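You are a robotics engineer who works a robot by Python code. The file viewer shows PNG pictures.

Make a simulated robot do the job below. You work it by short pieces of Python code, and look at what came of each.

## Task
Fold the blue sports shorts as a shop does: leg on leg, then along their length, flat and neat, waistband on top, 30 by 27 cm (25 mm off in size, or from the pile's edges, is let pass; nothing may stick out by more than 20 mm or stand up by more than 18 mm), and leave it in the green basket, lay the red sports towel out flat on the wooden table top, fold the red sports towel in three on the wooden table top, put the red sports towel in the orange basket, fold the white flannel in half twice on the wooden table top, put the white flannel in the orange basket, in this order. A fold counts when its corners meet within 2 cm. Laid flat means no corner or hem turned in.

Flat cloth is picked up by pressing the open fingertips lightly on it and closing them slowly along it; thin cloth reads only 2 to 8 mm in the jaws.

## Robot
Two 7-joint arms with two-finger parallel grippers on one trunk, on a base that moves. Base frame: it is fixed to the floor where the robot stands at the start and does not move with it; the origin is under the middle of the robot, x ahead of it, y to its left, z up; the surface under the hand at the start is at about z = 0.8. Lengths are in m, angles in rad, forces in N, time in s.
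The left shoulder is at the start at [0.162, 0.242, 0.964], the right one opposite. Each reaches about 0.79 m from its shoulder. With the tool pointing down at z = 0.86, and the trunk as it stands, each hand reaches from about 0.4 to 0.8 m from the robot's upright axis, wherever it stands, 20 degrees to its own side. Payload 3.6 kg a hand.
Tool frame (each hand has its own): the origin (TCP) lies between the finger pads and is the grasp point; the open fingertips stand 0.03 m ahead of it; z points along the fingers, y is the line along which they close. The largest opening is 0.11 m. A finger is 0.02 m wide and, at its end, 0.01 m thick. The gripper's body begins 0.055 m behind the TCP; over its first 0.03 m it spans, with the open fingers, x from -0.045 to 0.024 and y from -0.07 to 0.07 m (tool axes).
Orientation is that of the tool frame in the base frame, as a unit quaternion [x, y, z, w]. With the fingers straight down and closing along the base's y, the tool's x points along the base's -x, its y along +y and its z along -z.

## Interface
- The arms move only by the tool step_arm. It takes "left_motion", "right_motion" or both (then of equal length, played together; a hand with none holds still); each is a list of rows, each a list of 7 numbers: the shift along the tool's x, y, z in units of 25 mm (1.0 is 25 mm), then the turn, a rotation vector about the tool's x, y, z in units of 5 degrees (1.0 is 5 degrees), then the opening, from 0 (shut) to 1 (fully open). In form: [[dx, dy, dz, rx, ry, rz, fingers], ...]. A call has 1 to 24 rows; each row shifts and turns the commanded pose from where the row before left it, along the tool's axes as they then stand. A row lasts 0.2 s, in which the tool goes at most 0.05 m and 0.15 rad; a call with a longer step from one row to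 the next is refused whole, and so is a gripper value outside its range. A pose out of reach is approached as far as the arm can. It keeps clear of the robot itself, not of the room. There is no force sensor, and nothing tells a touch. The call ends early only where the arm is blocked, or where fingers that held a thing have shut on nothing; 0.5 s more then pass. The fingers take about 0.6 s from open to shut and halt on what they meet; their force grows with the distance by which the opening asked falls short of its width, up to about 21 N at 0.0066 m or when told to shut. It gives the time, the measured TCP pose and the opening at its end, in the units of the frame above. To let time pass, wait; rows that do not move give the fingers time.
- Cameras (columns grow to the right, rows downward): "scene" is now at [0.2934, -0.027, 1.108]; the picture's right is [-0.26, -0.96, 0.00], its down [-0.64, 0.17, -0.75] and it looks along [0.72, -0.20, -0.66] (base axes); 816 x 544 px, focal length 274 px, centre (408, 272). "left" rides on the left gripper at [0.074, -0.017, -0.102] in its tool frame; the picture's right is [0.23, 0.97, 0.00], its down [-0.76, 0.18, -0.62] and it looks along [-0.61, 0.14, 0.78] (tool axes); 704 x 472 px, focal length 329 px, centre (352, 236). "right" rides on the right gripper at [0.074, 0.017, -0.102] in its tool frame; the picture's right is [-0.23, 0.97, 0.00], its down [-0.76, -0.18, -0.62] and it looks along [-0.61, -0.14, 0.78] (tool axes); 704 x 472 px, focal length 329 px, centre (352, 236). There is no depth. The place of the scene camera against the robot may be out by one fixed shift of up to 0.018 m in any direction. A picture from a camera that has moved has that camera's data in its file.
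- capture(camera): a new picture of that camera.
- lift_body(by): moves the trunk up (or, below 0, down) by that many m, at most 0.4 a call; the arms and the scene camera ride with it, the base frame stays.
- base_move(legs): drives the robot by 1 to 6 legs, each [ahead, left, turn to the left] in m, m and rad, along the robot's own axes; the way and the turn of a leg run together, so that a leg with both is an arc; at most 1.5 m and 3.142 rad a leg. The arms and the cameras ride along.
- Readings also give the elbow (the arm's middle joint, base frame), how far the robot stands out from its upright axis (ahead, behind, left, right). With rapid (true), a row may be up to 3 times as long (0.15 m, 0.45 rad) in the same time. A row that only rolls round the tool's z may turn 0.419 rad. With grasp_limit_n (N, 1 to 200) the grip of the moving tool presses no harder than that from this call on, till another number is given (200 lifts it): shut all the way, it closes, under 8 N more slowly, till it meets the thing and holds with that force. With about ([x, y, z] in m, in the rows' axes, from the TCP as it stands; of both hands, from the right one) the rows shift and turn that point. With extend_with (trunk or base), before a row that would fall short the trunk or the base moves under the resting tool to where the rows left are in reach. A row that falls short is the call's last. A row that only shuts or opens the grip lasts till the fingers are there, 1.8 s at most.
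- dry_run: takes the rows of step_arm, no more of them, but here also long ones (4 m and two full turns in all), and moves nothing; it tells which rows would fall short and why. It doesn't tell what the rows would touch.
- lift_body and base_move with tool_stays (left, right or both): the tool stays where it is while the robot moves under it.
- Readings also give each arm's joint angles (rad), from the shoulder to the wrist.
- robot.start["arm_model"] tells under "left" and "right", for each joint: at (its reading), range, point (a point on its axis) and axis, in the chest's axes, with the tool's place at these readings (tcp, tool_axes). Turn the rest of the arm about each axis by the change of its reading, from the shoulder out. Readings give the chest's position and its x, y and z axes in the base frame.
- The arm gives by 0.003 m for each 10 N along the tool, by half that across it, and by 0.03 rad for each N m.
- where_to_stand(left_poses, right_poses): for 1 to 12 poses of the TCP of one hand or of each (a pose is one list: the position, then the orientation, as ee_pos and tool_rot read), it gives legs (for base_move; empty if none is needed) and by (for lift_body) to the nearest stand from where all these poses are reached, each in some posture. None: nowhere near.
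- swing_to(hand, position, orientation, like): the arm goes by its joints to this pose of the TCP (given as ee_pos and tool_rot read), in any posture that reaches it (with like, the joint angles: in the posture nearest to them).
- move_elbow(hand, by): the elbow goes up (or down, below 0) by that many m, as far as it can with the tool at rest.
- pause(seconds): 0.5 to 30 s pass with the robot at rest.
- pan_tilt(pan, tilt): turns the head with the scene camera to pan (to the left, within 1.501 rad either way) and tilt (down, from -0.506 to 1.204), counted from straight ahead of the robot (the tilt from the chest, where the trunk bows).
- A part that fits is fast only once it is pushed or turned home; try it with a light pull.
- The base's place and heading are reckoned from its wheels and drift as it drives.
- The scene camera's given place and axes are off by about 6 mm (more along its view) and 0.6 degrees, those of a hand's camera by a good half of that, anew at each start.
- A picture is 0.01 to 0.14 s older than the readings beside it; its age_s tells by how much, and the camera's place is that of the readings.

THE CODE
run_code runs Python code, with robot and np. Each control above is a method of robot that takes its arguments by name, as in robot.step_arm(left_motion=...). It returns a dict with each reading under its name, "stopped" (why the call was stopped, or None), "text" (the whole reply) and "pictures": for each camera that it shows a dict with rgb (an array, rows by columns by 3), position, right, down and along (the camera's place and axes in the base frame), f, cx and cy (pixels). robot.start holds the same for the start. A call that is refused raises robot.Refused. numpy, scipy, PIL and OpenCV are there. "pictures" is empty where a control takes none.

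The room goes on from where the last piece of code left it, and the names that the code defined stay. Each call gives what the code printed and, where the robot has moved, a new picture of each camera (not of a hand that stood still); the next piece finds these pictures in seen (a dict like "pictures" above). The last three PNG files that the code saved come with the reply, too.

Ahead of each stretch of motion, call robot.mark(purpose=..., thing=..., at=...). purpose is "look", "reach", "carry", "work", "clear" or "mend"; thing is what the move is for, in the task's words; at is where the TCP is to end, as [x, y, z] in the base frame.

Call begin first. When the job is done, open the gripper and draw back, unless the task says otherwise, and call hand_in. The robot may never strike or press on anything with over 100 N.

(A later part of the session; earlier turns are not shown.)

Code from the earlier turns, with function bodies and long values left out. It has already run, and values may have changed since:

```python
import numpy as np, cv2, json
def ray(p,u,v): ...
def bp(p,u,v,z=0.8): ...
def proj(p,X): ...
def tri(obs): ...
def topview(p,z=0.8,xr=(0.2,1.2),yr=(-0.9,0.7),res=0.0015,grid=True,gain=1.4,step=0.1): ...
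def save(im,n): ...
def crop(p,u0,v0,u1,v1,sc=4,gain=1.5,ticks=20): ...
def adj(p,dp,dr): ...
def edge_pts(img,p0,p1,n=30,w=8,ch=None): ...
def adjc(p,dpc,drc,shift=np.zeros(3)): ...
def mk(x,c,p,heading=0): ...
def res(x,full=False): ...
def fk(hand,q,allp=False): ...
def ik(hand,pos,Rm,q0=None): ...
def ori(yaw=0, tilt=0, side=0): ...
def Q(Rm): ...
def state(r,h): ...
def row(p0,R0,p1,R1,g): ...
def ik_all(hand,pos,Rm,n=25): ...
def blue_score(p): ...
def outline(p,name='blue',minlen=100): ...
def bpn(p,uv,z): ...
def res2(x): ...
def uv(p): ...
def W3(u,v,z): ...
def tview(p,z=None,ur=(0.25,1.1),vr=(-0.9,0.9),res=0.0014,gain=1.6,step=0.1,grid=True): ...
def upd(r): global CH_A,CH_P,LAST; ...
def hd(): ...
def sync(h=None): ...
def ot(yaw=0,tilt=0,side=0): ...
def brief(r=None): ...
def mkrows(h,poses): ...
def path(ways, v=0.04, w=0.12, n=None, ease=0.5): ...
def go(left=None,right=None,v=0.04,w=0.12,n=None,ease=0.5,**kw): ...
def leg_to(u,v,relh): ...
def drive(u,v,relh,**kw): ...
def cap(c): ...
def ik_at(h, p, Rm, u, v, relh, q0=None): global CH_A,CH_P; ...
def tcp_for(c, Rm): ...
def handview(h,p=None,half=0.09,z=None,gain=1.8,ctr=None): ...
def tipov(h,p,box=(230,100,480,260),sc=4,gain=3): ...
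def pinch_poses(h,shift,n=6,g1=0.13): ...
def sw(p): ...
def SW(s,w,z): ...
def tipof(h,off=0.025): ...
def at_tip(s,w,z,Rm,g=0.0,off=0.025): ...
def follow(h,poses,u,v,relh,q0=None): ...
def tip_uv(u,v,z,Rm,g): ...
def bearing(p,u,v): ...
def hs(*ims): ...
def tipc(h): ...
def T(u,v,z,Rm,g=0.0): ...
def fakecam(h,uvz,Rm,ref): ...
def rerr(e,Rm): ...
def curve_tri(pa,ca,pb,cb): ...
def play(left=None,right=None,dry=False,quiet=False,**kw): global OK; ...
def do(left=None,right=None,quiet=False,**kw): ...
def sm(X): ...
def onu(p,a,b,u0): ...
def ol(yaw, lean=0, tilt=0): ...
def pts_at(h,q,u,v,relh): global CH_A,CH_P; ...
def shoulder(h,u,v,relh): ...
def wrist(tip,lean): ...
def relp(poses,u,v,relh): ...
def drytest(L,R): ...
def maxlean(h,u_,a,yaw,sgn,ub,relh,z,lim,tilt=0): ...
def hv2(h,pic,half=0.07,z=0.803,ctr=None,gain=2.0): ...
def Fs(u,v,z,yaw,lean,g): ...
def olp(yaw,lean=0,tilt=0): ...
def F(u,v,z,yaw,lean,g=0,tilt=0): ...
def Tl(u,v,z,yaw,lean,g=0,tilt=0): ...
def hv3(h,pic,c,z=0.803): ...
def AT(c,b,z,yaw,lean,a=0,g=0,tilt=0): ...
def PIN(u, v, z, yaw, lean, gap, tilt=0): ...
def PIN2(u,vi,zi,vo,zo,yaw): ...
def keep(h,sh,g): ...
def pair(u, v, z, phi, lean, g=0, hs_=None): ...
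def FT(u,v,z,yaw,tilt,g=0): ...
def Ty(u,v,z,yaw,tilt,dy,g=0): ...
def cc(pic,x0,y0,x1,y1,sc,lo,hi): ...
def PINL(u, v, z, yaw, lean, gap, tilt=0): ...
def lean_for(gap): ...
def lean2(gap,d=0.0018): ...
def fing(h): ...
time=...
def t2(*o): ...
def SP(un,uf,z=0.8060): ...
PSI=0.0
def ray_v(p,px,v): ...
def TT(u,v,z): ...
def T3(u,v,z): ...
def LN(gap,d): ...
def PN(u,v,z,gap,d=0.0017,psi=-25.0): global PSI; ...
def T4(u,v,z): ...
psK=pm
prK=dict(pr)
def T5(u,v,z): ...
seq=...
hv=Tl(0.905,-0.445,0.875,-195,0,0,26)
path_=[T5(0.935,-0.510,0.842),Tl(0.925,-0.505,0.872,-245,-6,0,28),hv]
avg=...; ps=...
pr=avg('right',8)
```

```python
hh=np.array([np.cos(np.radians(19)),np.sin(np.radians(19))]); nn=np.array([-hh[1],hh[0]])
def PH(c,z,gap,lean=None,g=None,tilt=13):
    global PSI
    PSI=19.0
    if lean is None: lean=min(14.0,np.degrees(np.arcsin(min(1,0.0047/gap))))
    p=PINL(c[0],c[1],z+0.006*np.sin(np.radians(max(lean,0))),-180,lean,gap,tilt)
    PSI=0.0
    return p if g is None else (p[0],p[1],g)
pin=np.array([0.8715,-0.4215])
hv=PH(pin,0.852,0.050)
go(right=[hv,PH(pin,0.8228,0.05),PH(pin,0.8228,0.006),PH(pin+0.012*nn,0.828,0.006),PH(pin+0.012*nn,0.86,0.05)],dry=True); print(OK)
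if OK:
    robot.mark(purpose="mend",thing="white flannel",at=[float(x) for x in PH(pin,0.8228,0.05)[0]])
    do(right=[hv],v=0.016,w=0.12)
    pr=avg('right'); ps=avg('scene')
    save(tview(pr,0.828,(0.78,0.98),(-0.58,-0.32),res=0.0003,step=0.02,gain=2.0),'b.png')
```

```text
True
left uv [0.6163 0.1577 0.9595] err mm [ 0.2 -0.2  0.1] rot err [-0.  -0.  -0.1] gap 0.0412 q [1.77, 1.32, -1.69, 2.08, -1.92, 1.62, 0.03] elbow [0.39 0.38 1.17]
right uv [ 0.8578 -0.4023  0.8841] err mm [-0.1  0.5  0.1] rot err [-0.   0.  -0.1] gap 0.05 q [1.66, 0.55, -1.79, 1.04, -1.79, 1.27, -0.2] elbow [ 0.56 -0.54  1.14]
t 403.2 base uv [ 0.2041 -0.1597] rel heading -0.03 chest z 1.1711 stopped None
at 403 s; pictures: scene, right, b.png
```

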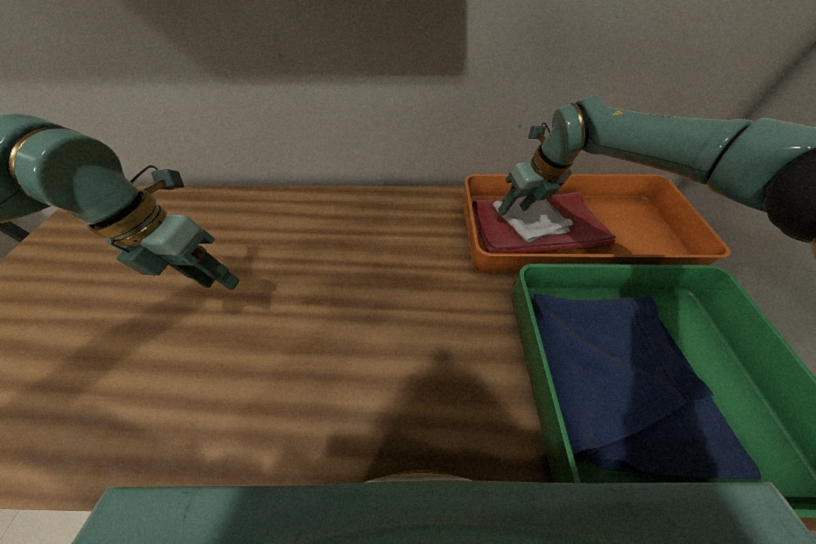

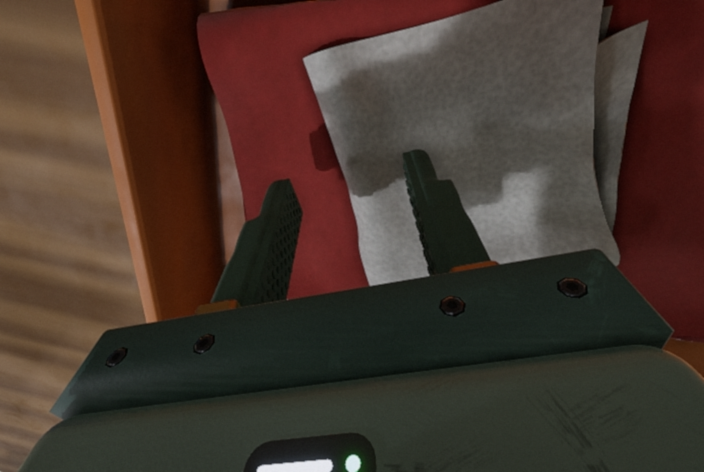

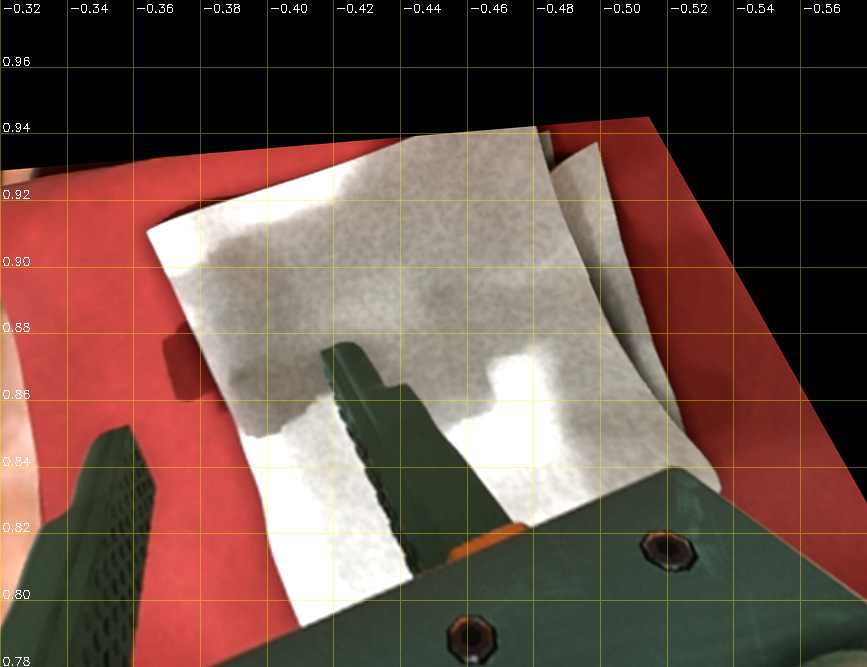

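```python
pin=np.array([0.8715,-0.4215])+0.005*hh-0.002*nn
prL=pr
play(right=[PH(pin,0.842,0.050),PH(pin,0.832,0.050),PH(pin,0.826,0.050),PH(pin,0.8228,0.050)])
pr=avg('right',2)
save(crop(pr,220,0,704,300,sc=2,gain=2.0,ticks=20),'a.png')
```

```text
left uv [0.616  0.1576 0.9596] err mm [-0.1 -0.3  0.2] rot err [-0.  -0.  -0.1] gap 0.0412 q [1.77, 1.32, -1.69, 2.08, -1.92, 1.62, 0.03] elbow [0.39 0.38 1.17]
right uv [ 0.8639 -0.4035  0.8557] err mm [ 0.6 -0.5  0.9] rot err [ 0.   0.  -0.3] gap 0.05 q [1.59, 0.5, -1.78, 0.94, -1.78, 1.23, -0.24] elbow [ 0.57 -0.53  1.12]
t 404.2 base uv [ 0.2041 -0.1597] rel heading -0.03 chest z 1.1711 stopped None
at 404 s; pictures: scene, right, a.png
```

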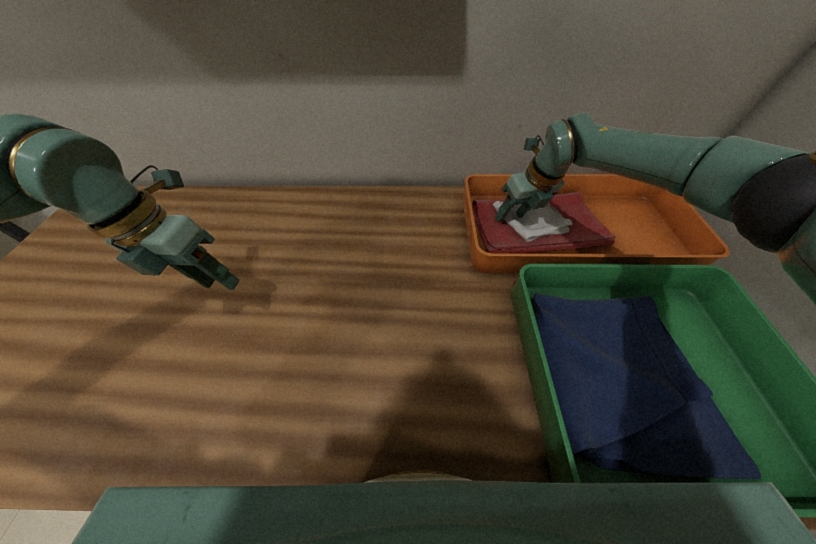

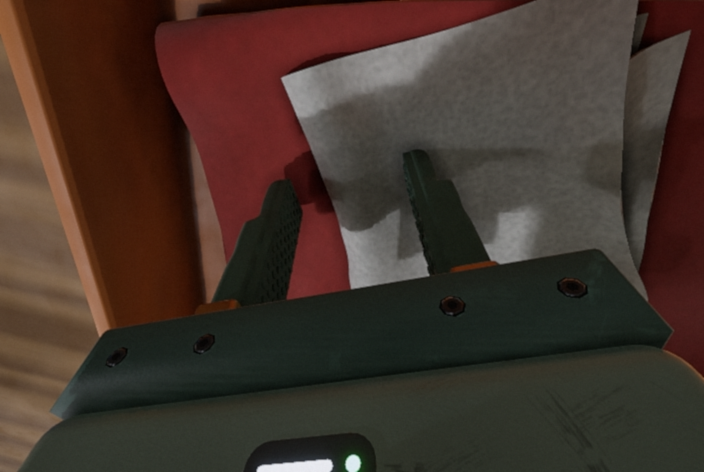

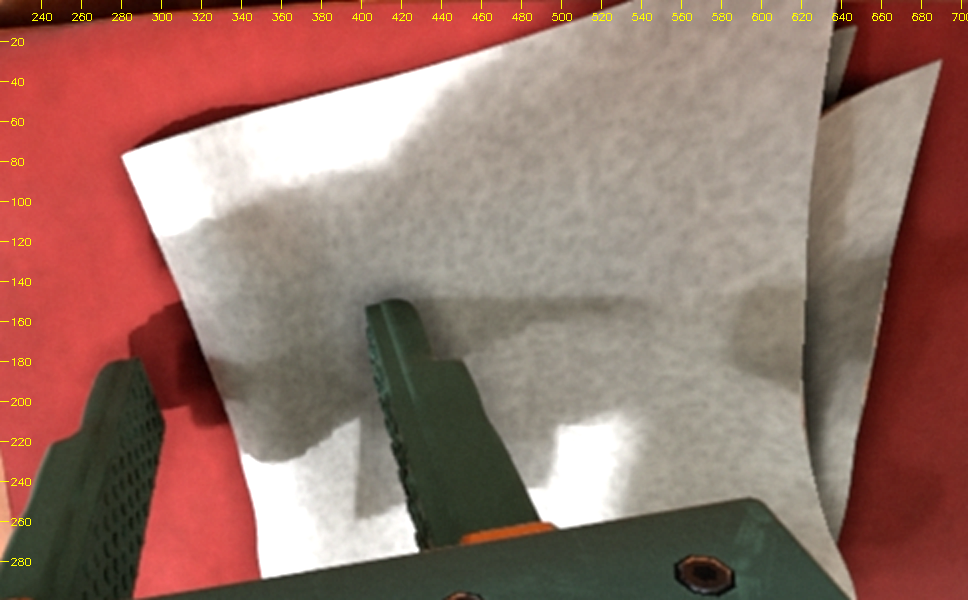

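```python
prM=pr
play(right=[PH(pin,0.8224,g) for g in (0.045,0.040,0.035,0.031,0.027,0.023,0.019,0.015)],quiet=True)
pr1=cap('right')
play(right=[PH(pin,0.8226,0.010,g=0.0),PH(pin,0.823,0.007,g=0.0),PH(pin,0.823,0.007,g=0.0)])
pr=avg('right',2); ps=cap('scene')
save(crop(pr1,220,0,704,300,sc=2,gain=2.0,ticks=20),'a.png')
save(crop(pr,220,0,704,300,sc=2,gain=2.0,ticks=20),'b.png')
save(crop(ps,465,170,630,262,sc=7,gain=1.6,ticks=10),'c.png')
```

```text
left uv [0.6159 0.1578 0.9595] err mm [-0.2 -0.1  0.1] rot err [-0.  -0.  -0.1] gap 0.0412 q [1.77, 1.32, -1.69, 2.08, -1.92, 1.62, 0.03] elbow [0.39 0.38 1.17]
right uv [ 0.8716 -0.4272  0.8549] err mm [-0.1  0.2  1.2] rot err [ 0.1 -0.1  0.2] gap 0.0052 q [1.54, 0.48, -1.68, 0.7, -1.6, 1.32, -0.55] elbow [ 0.57 -0.52  1.11]
t 406.8 base uv [ 0.2041 -0.1597] rel heading -0.03 chest z 1.1712 stopped None
at 407 s; pictures: scene, right, a.png, b.png, c.png
```

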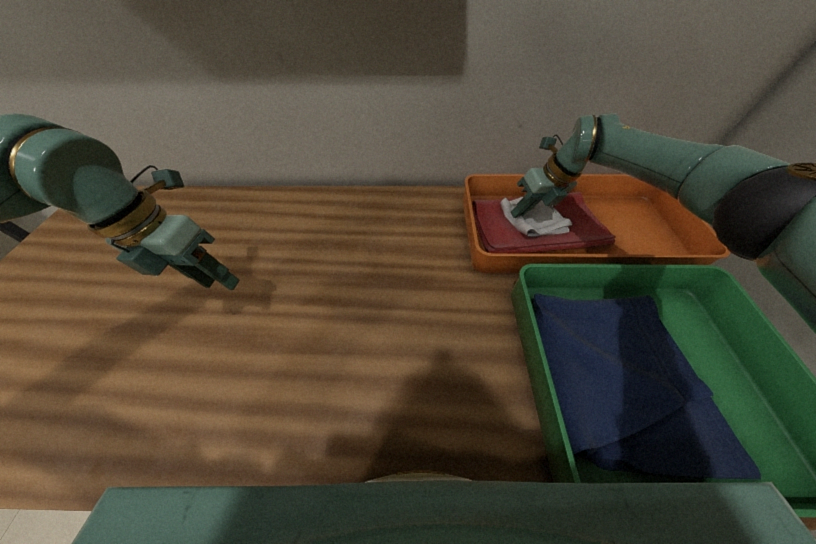

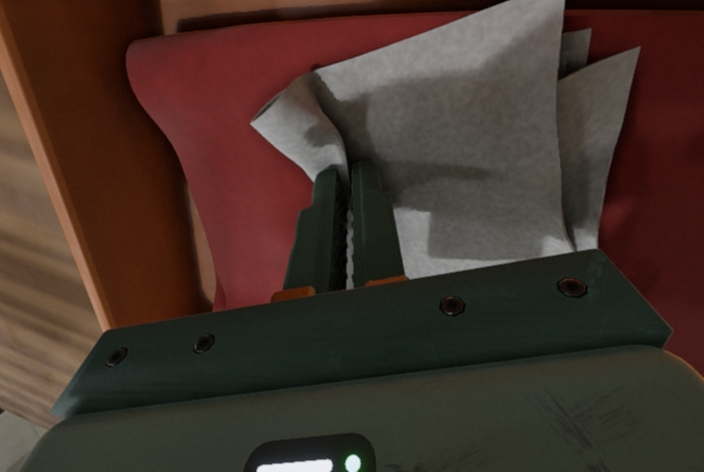

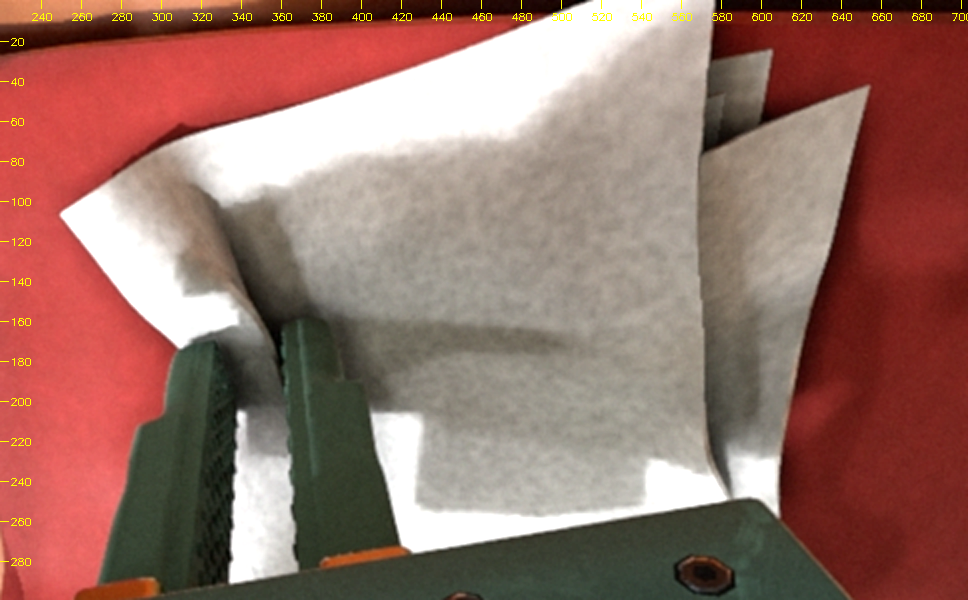

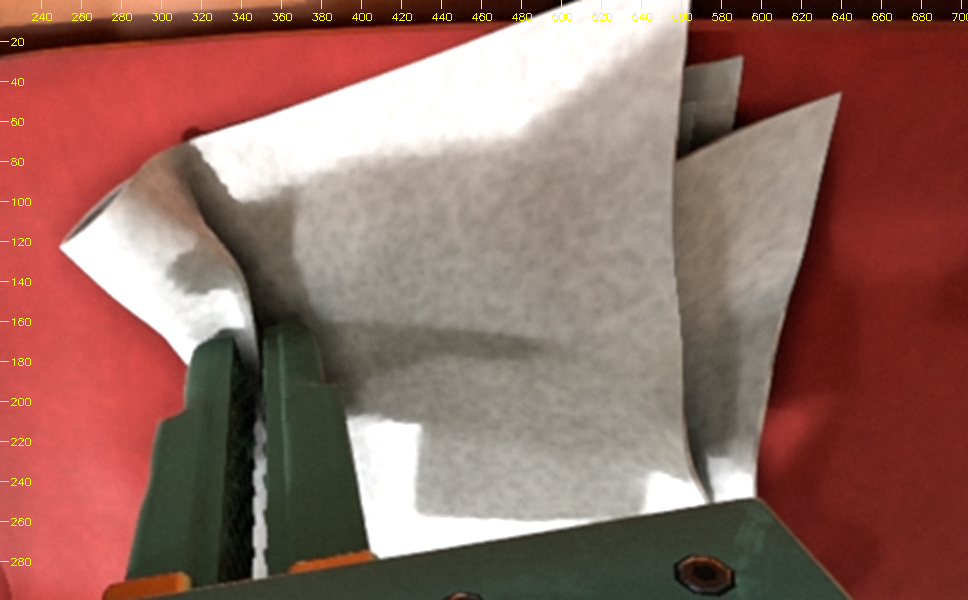

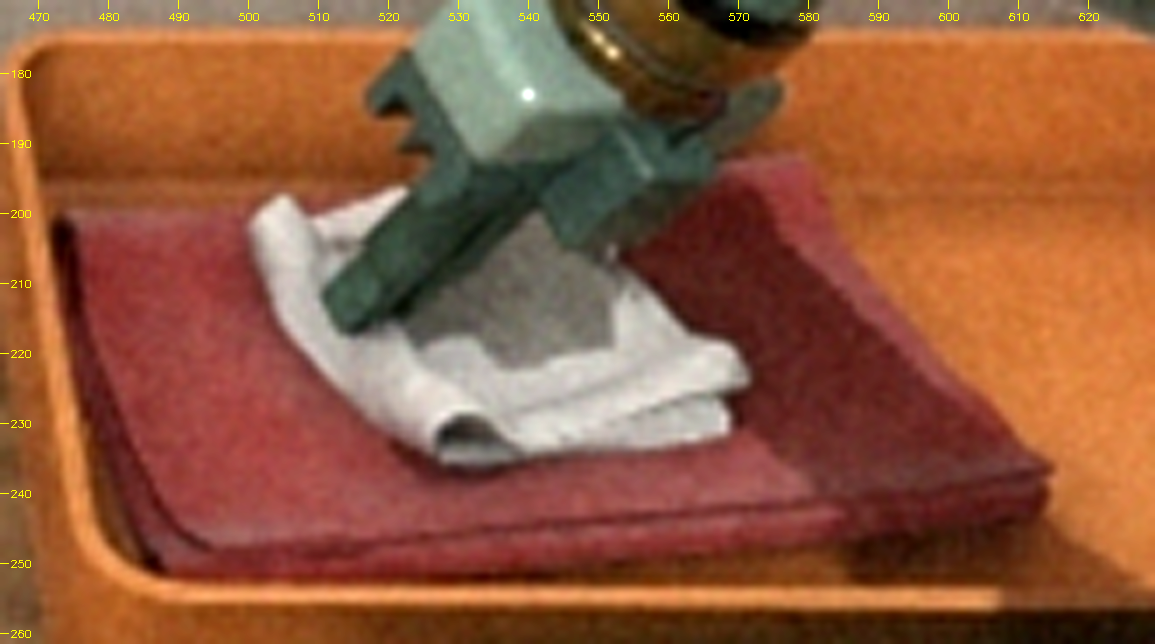

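```python
def pf(p,px,z=0.823):
    return uv(bp(p,px[0],px[1],z))[:2]
def relc(p,**k):
    b=pf(p,k['bottom'],0.822)
    print('bottom',np.round(b,4),{n:(round((pf(p,x,0.8235)-b)@hh*1000,1),round((pf(p,x,0.8235)-b)@nn*1000,1)) for n,x in k.items() if n!='bottom'})
relc(pr,bottom=(590.5,27),second=(568,50),third=(640,45))
prN=pr
robot.mark(purpose="mend",thing="white flannel",at=[float(x) for x in PH(pin+0.012*nn,0.829,0.007)[0]])
play(right=[PH(pin,0.8265,0.007,g=0.0),PH(pin+0.001*nn,0.829,0.007,g=0.0),PH(pin+0.0035*nn,0.829,0.007,g=0.0),PH(pin+0.006*nn,0.829,0.007,g=0.0)])
pr=avg('right',2)
save(hs(tview(prN,0.823,(0.90,0.965),(-0.53,-0.45),res=0.00015,step=0.01,gain=2.4),tview(pr,0.823,(0.90,0.965),(-0.53,-0.45),res=0.00015,step=0.01,gain=2.4)),'b.png')
```

```text
bottom [ 0.9418 -0.4851] {'second': (np.float64(-4.9), np.float64(6.0)), 'third': (np.float64(-8.0), np.float64(-12.6))}
left uv [0.6162 0.1576 0.9595] err mm [ 0.1 -0.3  0.1] rot err [-0.  -0.  -0.1] gap 0.0412 q [1.77, 1.32, -1.69, 2.08, -1.92, 1.62, 0.03] elbow [0.39 0.38 1.17]
right uv [ 0.8706 -0.4223  0.8599] err mm [ 0.9 -0.5  0.2] rot err [ 0.  -0.1  0.2] gap 0.0028 q [1.55, 0.48, -1.69, 0.74, -1.61, 1.31, -0.52] elbow [ 0.57 -0.52  1.11]
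t 408.3 base uv [ 0.2041 -0.1597] rel heading -0.03 chest z 1.1712 stopped None
at 408 s; pictures: scene, right, b.png
```

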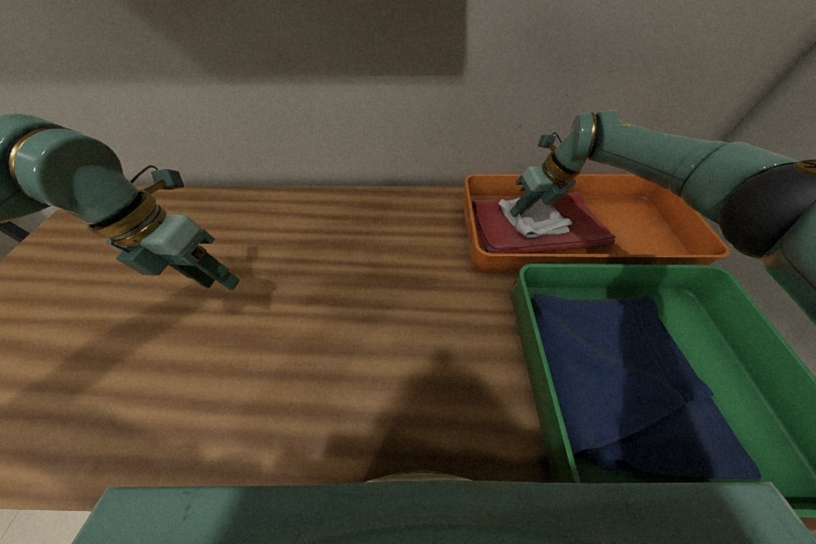

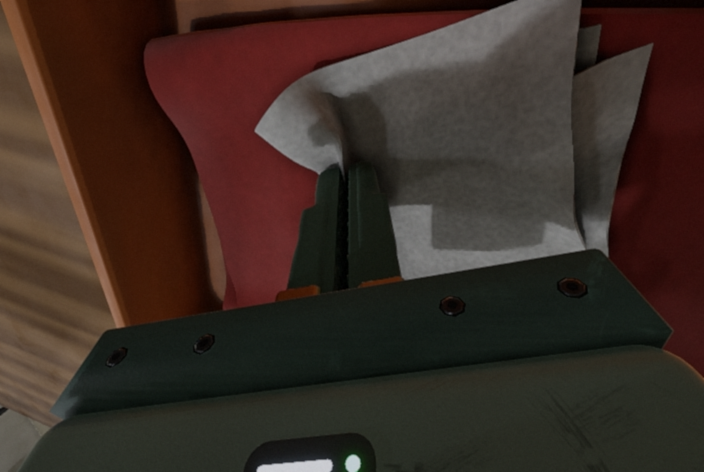

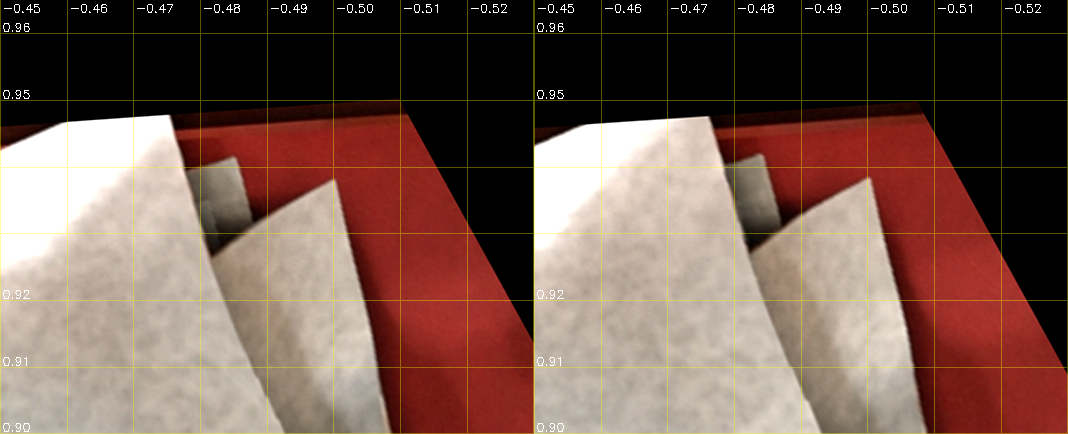

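```python
pin2=pin-0.013*nn
play(right=[PH(pin+0.004*nn,0.830,0.014,lean=13),PH(pin,0.834,0.028,lean=11),PH(pin-0.006*nn,0.840,0.046,lean=7),PH(pin2,0.842,0.063),PH(pin2,0.836,0.063)])
time.sleep(1.5)
pr=avg('right',2); ps=cap('scene')
save(tview(pr,0.828,(0.78,0.98),(-0.58,-0.32),res=0.0003,step=0.02,gain=2.0),'b.png')
save(crop(ps,465,170,630,262,sc=7,gain=1.6,ticks=10),'c.png')
print(pin2, pin2+0.063*nn)
```

```text
left uv [0.6164 0.1575 0.9594] err mm [ 0.3 -0.4  0. ] rot err [-0.  -0.  -0.1] gap 0.0412 q [1.77, 1.32, -1.69, 2.08, -1.92, 1.62, 0.03] elbow [0.39 0.38 1.17]
right uv [ 0.8659 -0.4087  0.8679] err mm [ 0.7 -0.1 -0. ] rot err [ 0.  -0.2  0.1] gap 0.0628 q [1.62, 0.52, -1.78, 0.97, -1.79, 1.24, -0.24] elbow [ 0.57 -0.53  1.13]
t 409.6 base uv [ 0.2041 -0.1597] rel heading -0.03 chest z 1.1711 stopped None
[ 0.88111112 -0.43405494] [ 0.86060032 -0.37448727]
at 410 s; pictures: scene, right, b.png, c.png
```

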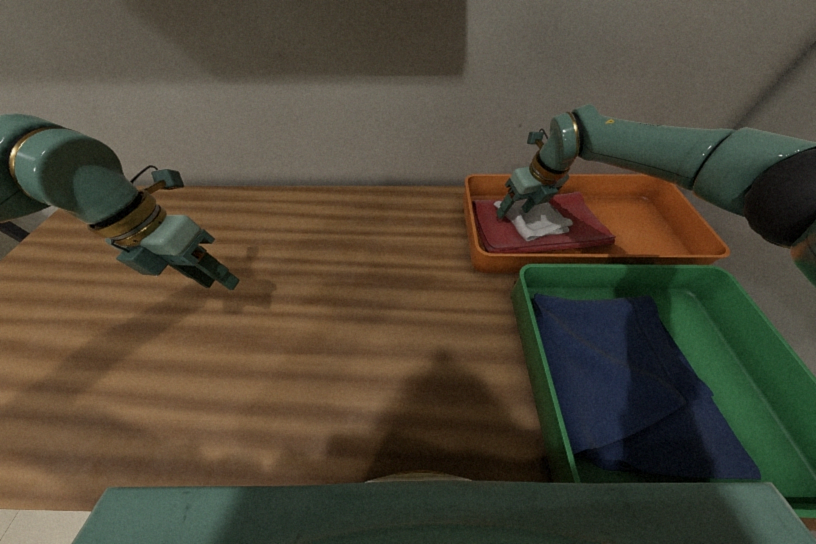

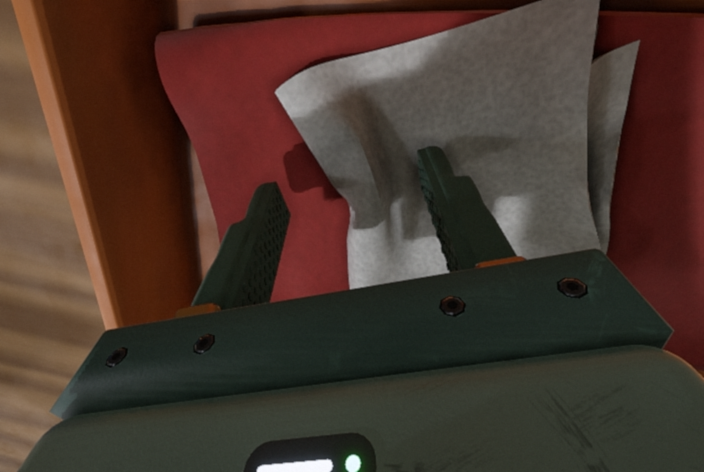

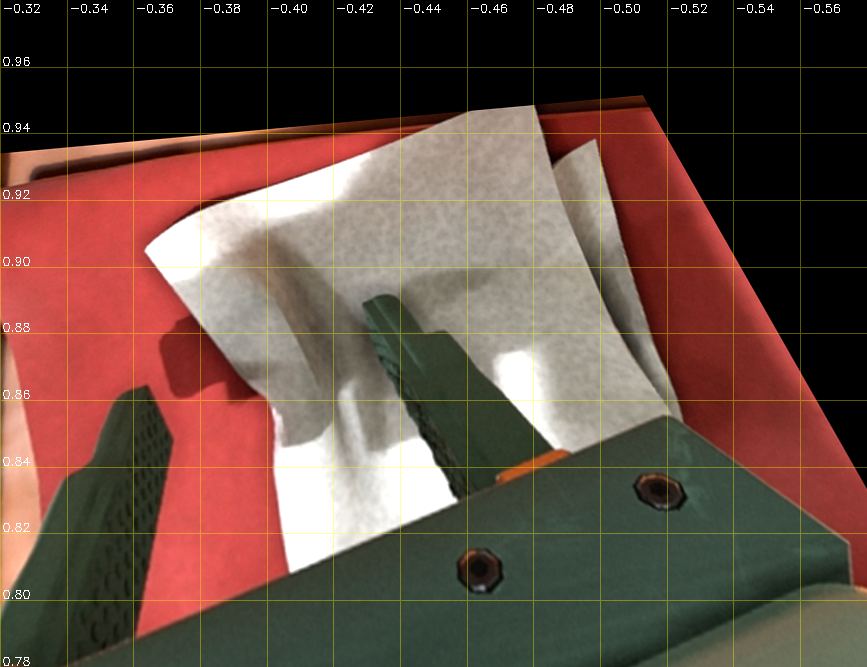

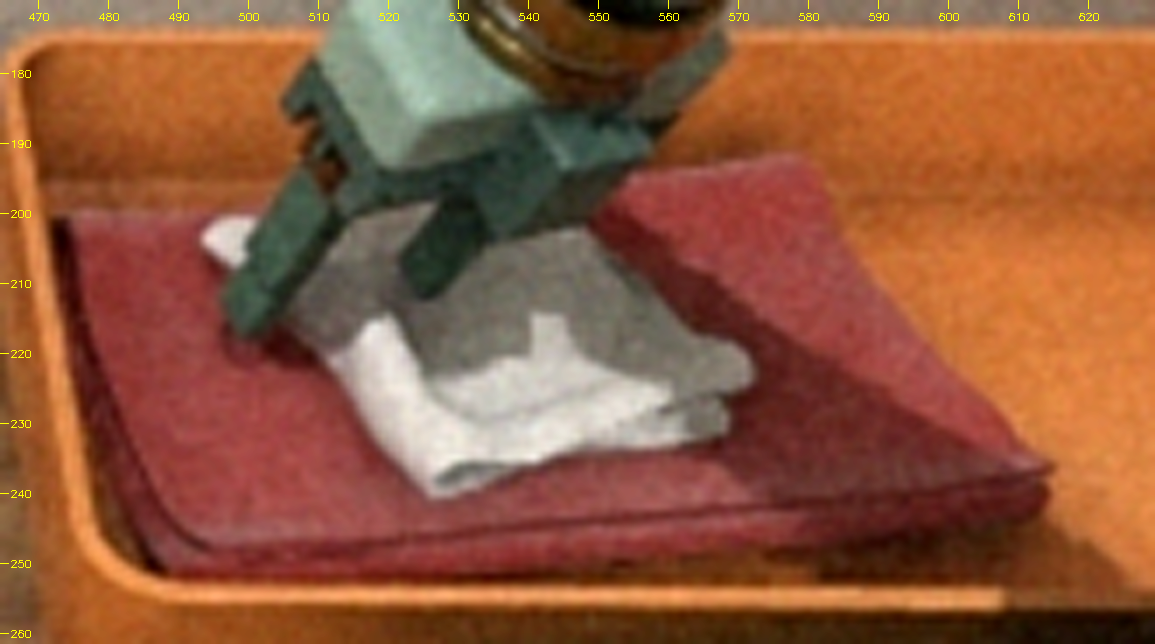

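```python
def ln3(g): return min(10.0,np.degrees(np.arcsin(min(1,0.0040/g))))
rows=[PH(pin2,0.829,0.060,ln3(0.06)),PH(pin2,0.8245,0.056,ln3(0.056)),PH(pin2,0.8224,0.052,ln3(0.052))]
rows+=[PH(pin2,0.8222,g,ln3(g)) for g in (0.047,0.042,0.037,0.032,0.028,0.024,0.020)]
rows+=[PH(pin2,0.8222,0.0155,8)]
rows+=[PH(pin2,0.8222,0.011,5,g=0.0),PH(pin2,0.8224,0.007,3,g=0.0),PH(pin2,0.8224,0.007,3,g=0.0)]
play(right=rows)
pr=avg('right',2); ps=cap('scene')
save(crop(pr,220,0,704,300,sc=2,gain=2.0,ticks=20),'b.png')
save(crop(ps,465,170,630,262,sc=7,gain=1.6,ticks=10),'c.png')
```

```text
left uv [0.6159 0.1578 0.9595] err mm [-0.2 -0.1  0.1] rot err [0. 0. 0.] gap 0.0412 q [1.77, 1.32, -1.69, 2.08, -1.92, 1.62, 0.03] elbow [0.39 0.38 1.17]
right uv [ 0.8745 -0.4343  0.8534] err mm [0.4 0.1 1.3] rot err [ 0.2 -0.3  0.1] gap 0.0084 q [1.58, 0.5, -1.78, 0.85, -1.76, 1.23, -0.34] elbow [ 0.57 -0.53  1.12]
t 412.5 base uv [ 0.2041 -0.1597] rel heading -0.03 chest z 1.1712 stopped None
at 413 s; pictures: scene, right, b.png, c.png
```

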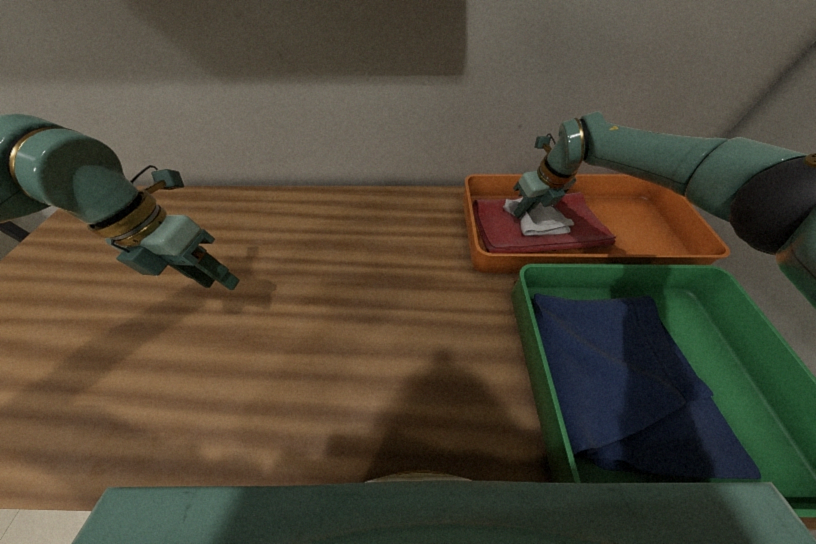

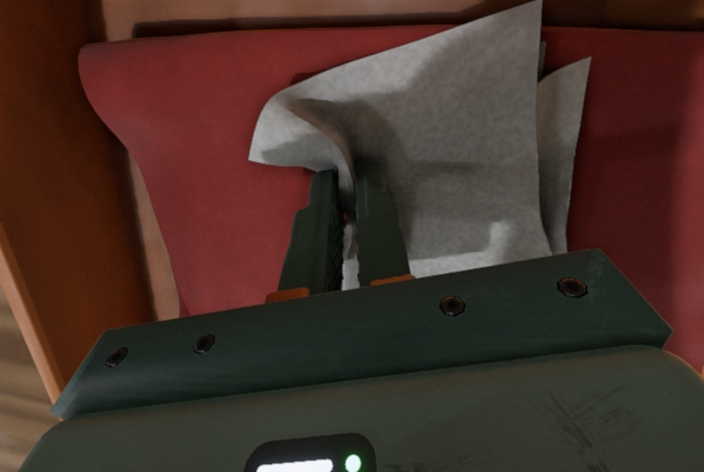

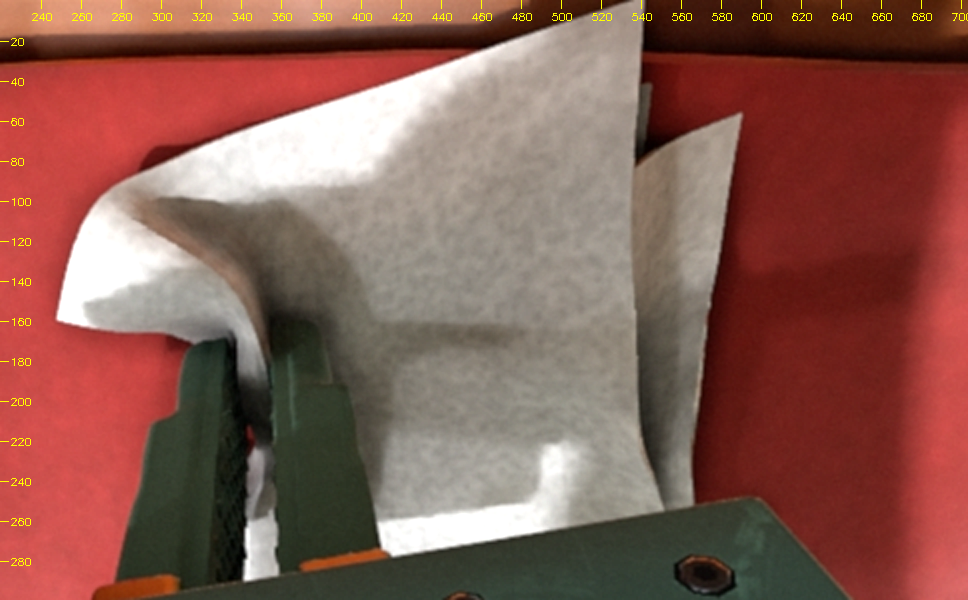

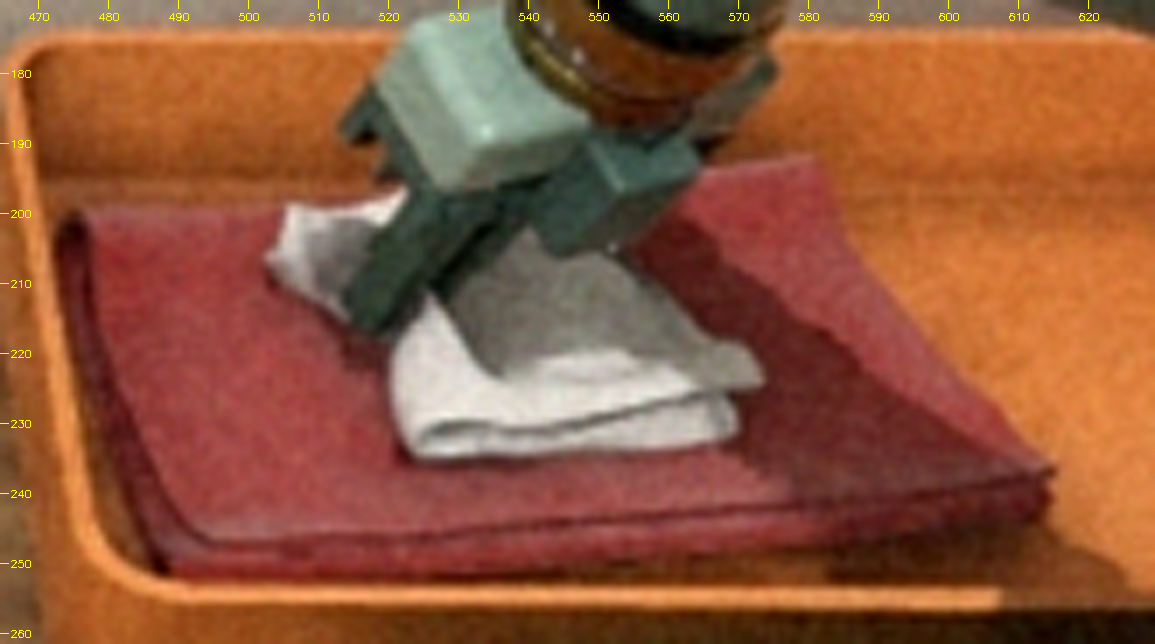

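```python
prN=pr
def PL(d,z,lean=3,dh=0.0): return PH(pin2+d*nn+dh*hh,z,0.007,lean,g=0.0)
play(right=[PL(0,0.826),PL(0.001,0.8285),PL(0.004,0.8285),PL(0.007,0.8285),PL(0.010,0.8285)])
pr=avg('right',2); ps=cap('scene')
save(hs(tview(prN,0.823,(0.90,0.965),(-0.53,-0.45),res=0.00015,step=0.01,gain=2.4),tview(pr,0.823,(0.90,0.965),(-0.53,-0.45),res=0.00015,step=0.01,gain=2.4)),'b.png')
save(crop(ps,465,170,630,262,sc=7,gain=1.6,ticks=10),'c.png')
```

```text
left uv [0.6162 0.1576 0.9595] err mm [ 0.1 -0.3  0.1] rot err [-0.  -0.  -0.1] gap 0.0412 q [1.77, 1.32, -1.69, 2.08, -1.92, 1.62, 0.03] elbow [0.39 0.38 1.17]
right uv [ 0.8715 -0.4259  0.858 ] err mm [ 0.7 -0.9 -0.2] rot err [ 0.2 -0.2  0.2] gap 0.0084 q [1.6, 0.51, -1.78, 0.9, -1.78, 1.23, -0.3] elbow [ 0.57 -0.53  1.12]
t 413.8 base uv [ 0.2041 -0.1597] rel heading -0.03 chest z 1.1712 stopped None
at 414 s; pictures: scene, right, b.png, c.png
```

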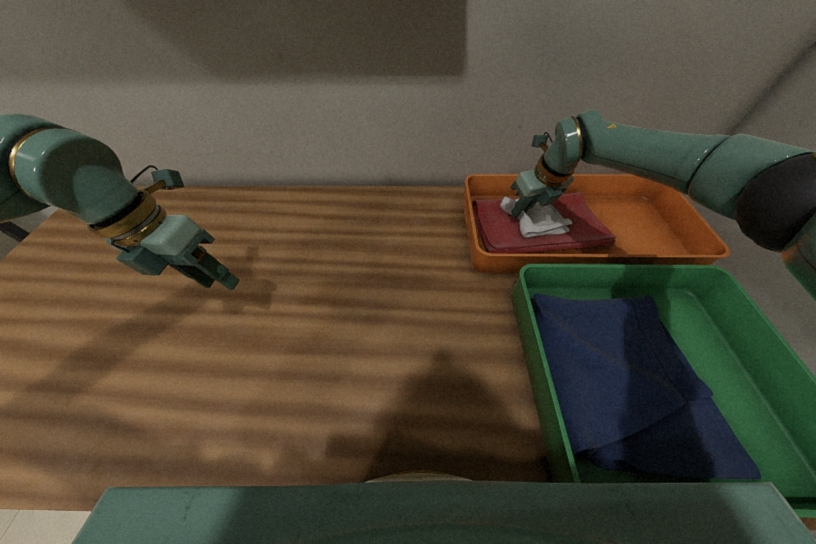

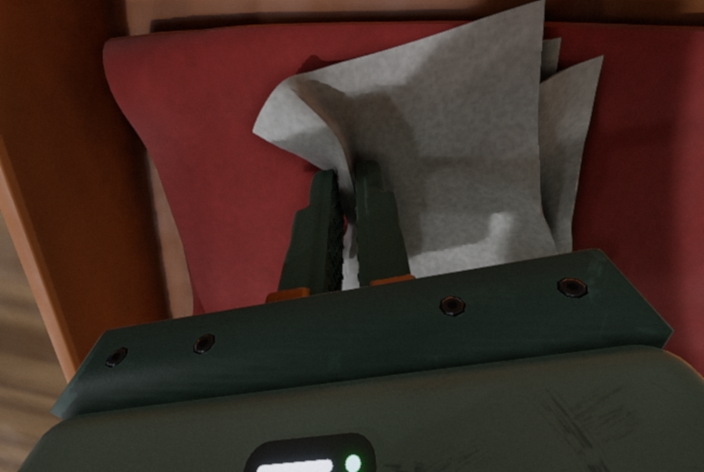

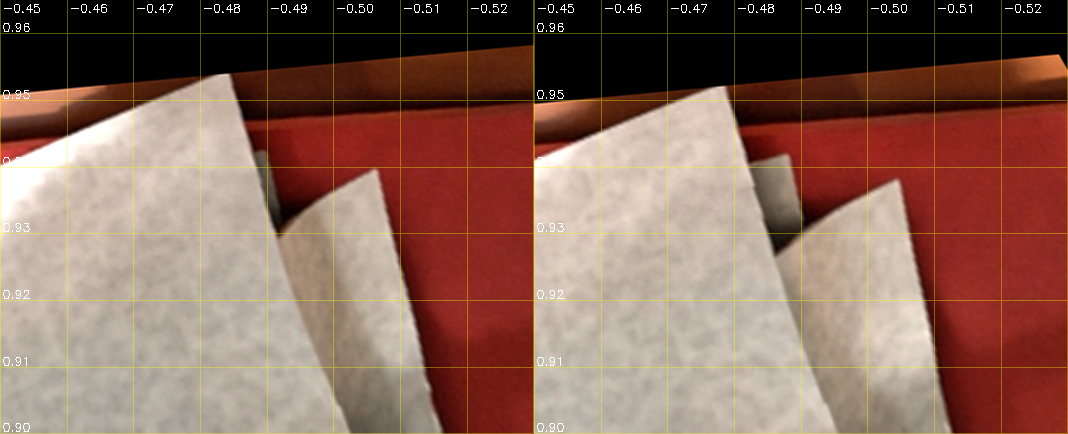

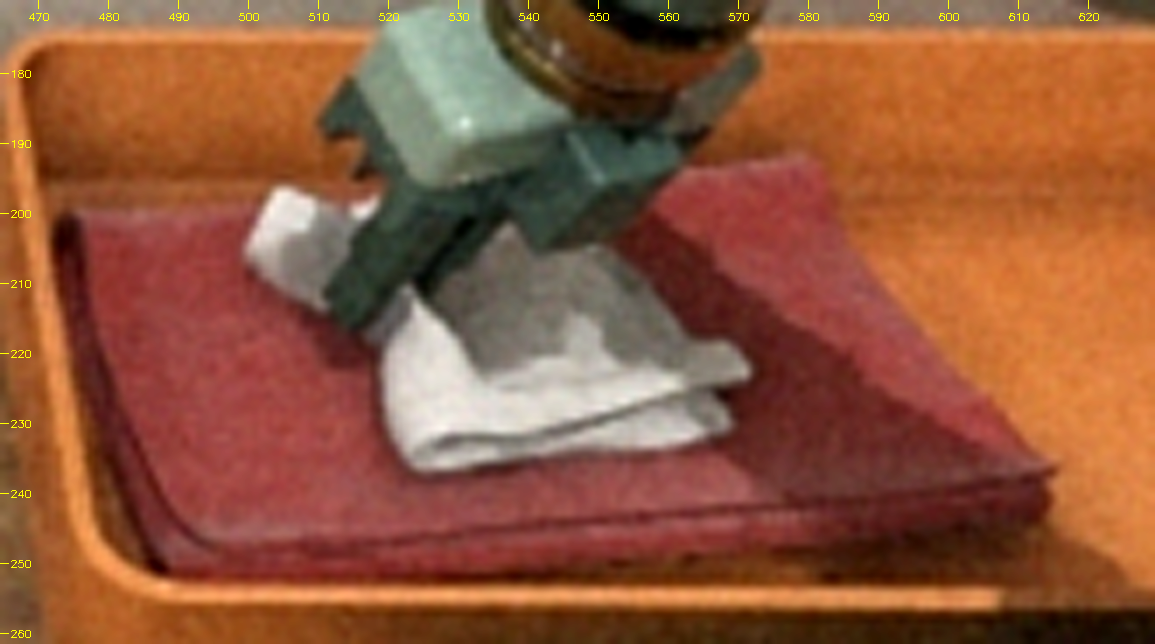

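```python
brief()
pr=avg('right',4); ps=avg('scene',4)
from PIL import Image
Image.fromarray(pr['rgb'].astype('uint8')).resize((1408,944)).save('r.png')
Image.fromarray(ps['rgb'].astype('uint8')).resize((1632,1088)).save('s.png')
```

```text
left uv [0.6162 0.1576 0.9595] err mm [ 0.1 -0.3  0.1] rot err [-0.  -0.  -0.1] gap 0.0412 q [1.77, 1.32, -1.69, 2.08, -1.92, 1.62, 0.03] elbow [0.39 0.38 1.17]
right uv [ 0.8715 -0.4259  0.858 ] err mm [ 0.7 -0.9 -0.2] rot err [ 0.2 -0.2  0.2] gap 0.0084 q [1.6, 0.51, -1.78, 0.9, -1.78, 1.23, -0.3] elbow [ 0.57 -0.53  1.12]
t 413.8 base uv [ 0.2041 -0.1597] rel heading -0.03 chest z 1.1712 stopped None
at 414 s; pictures: r.png, s.png
```

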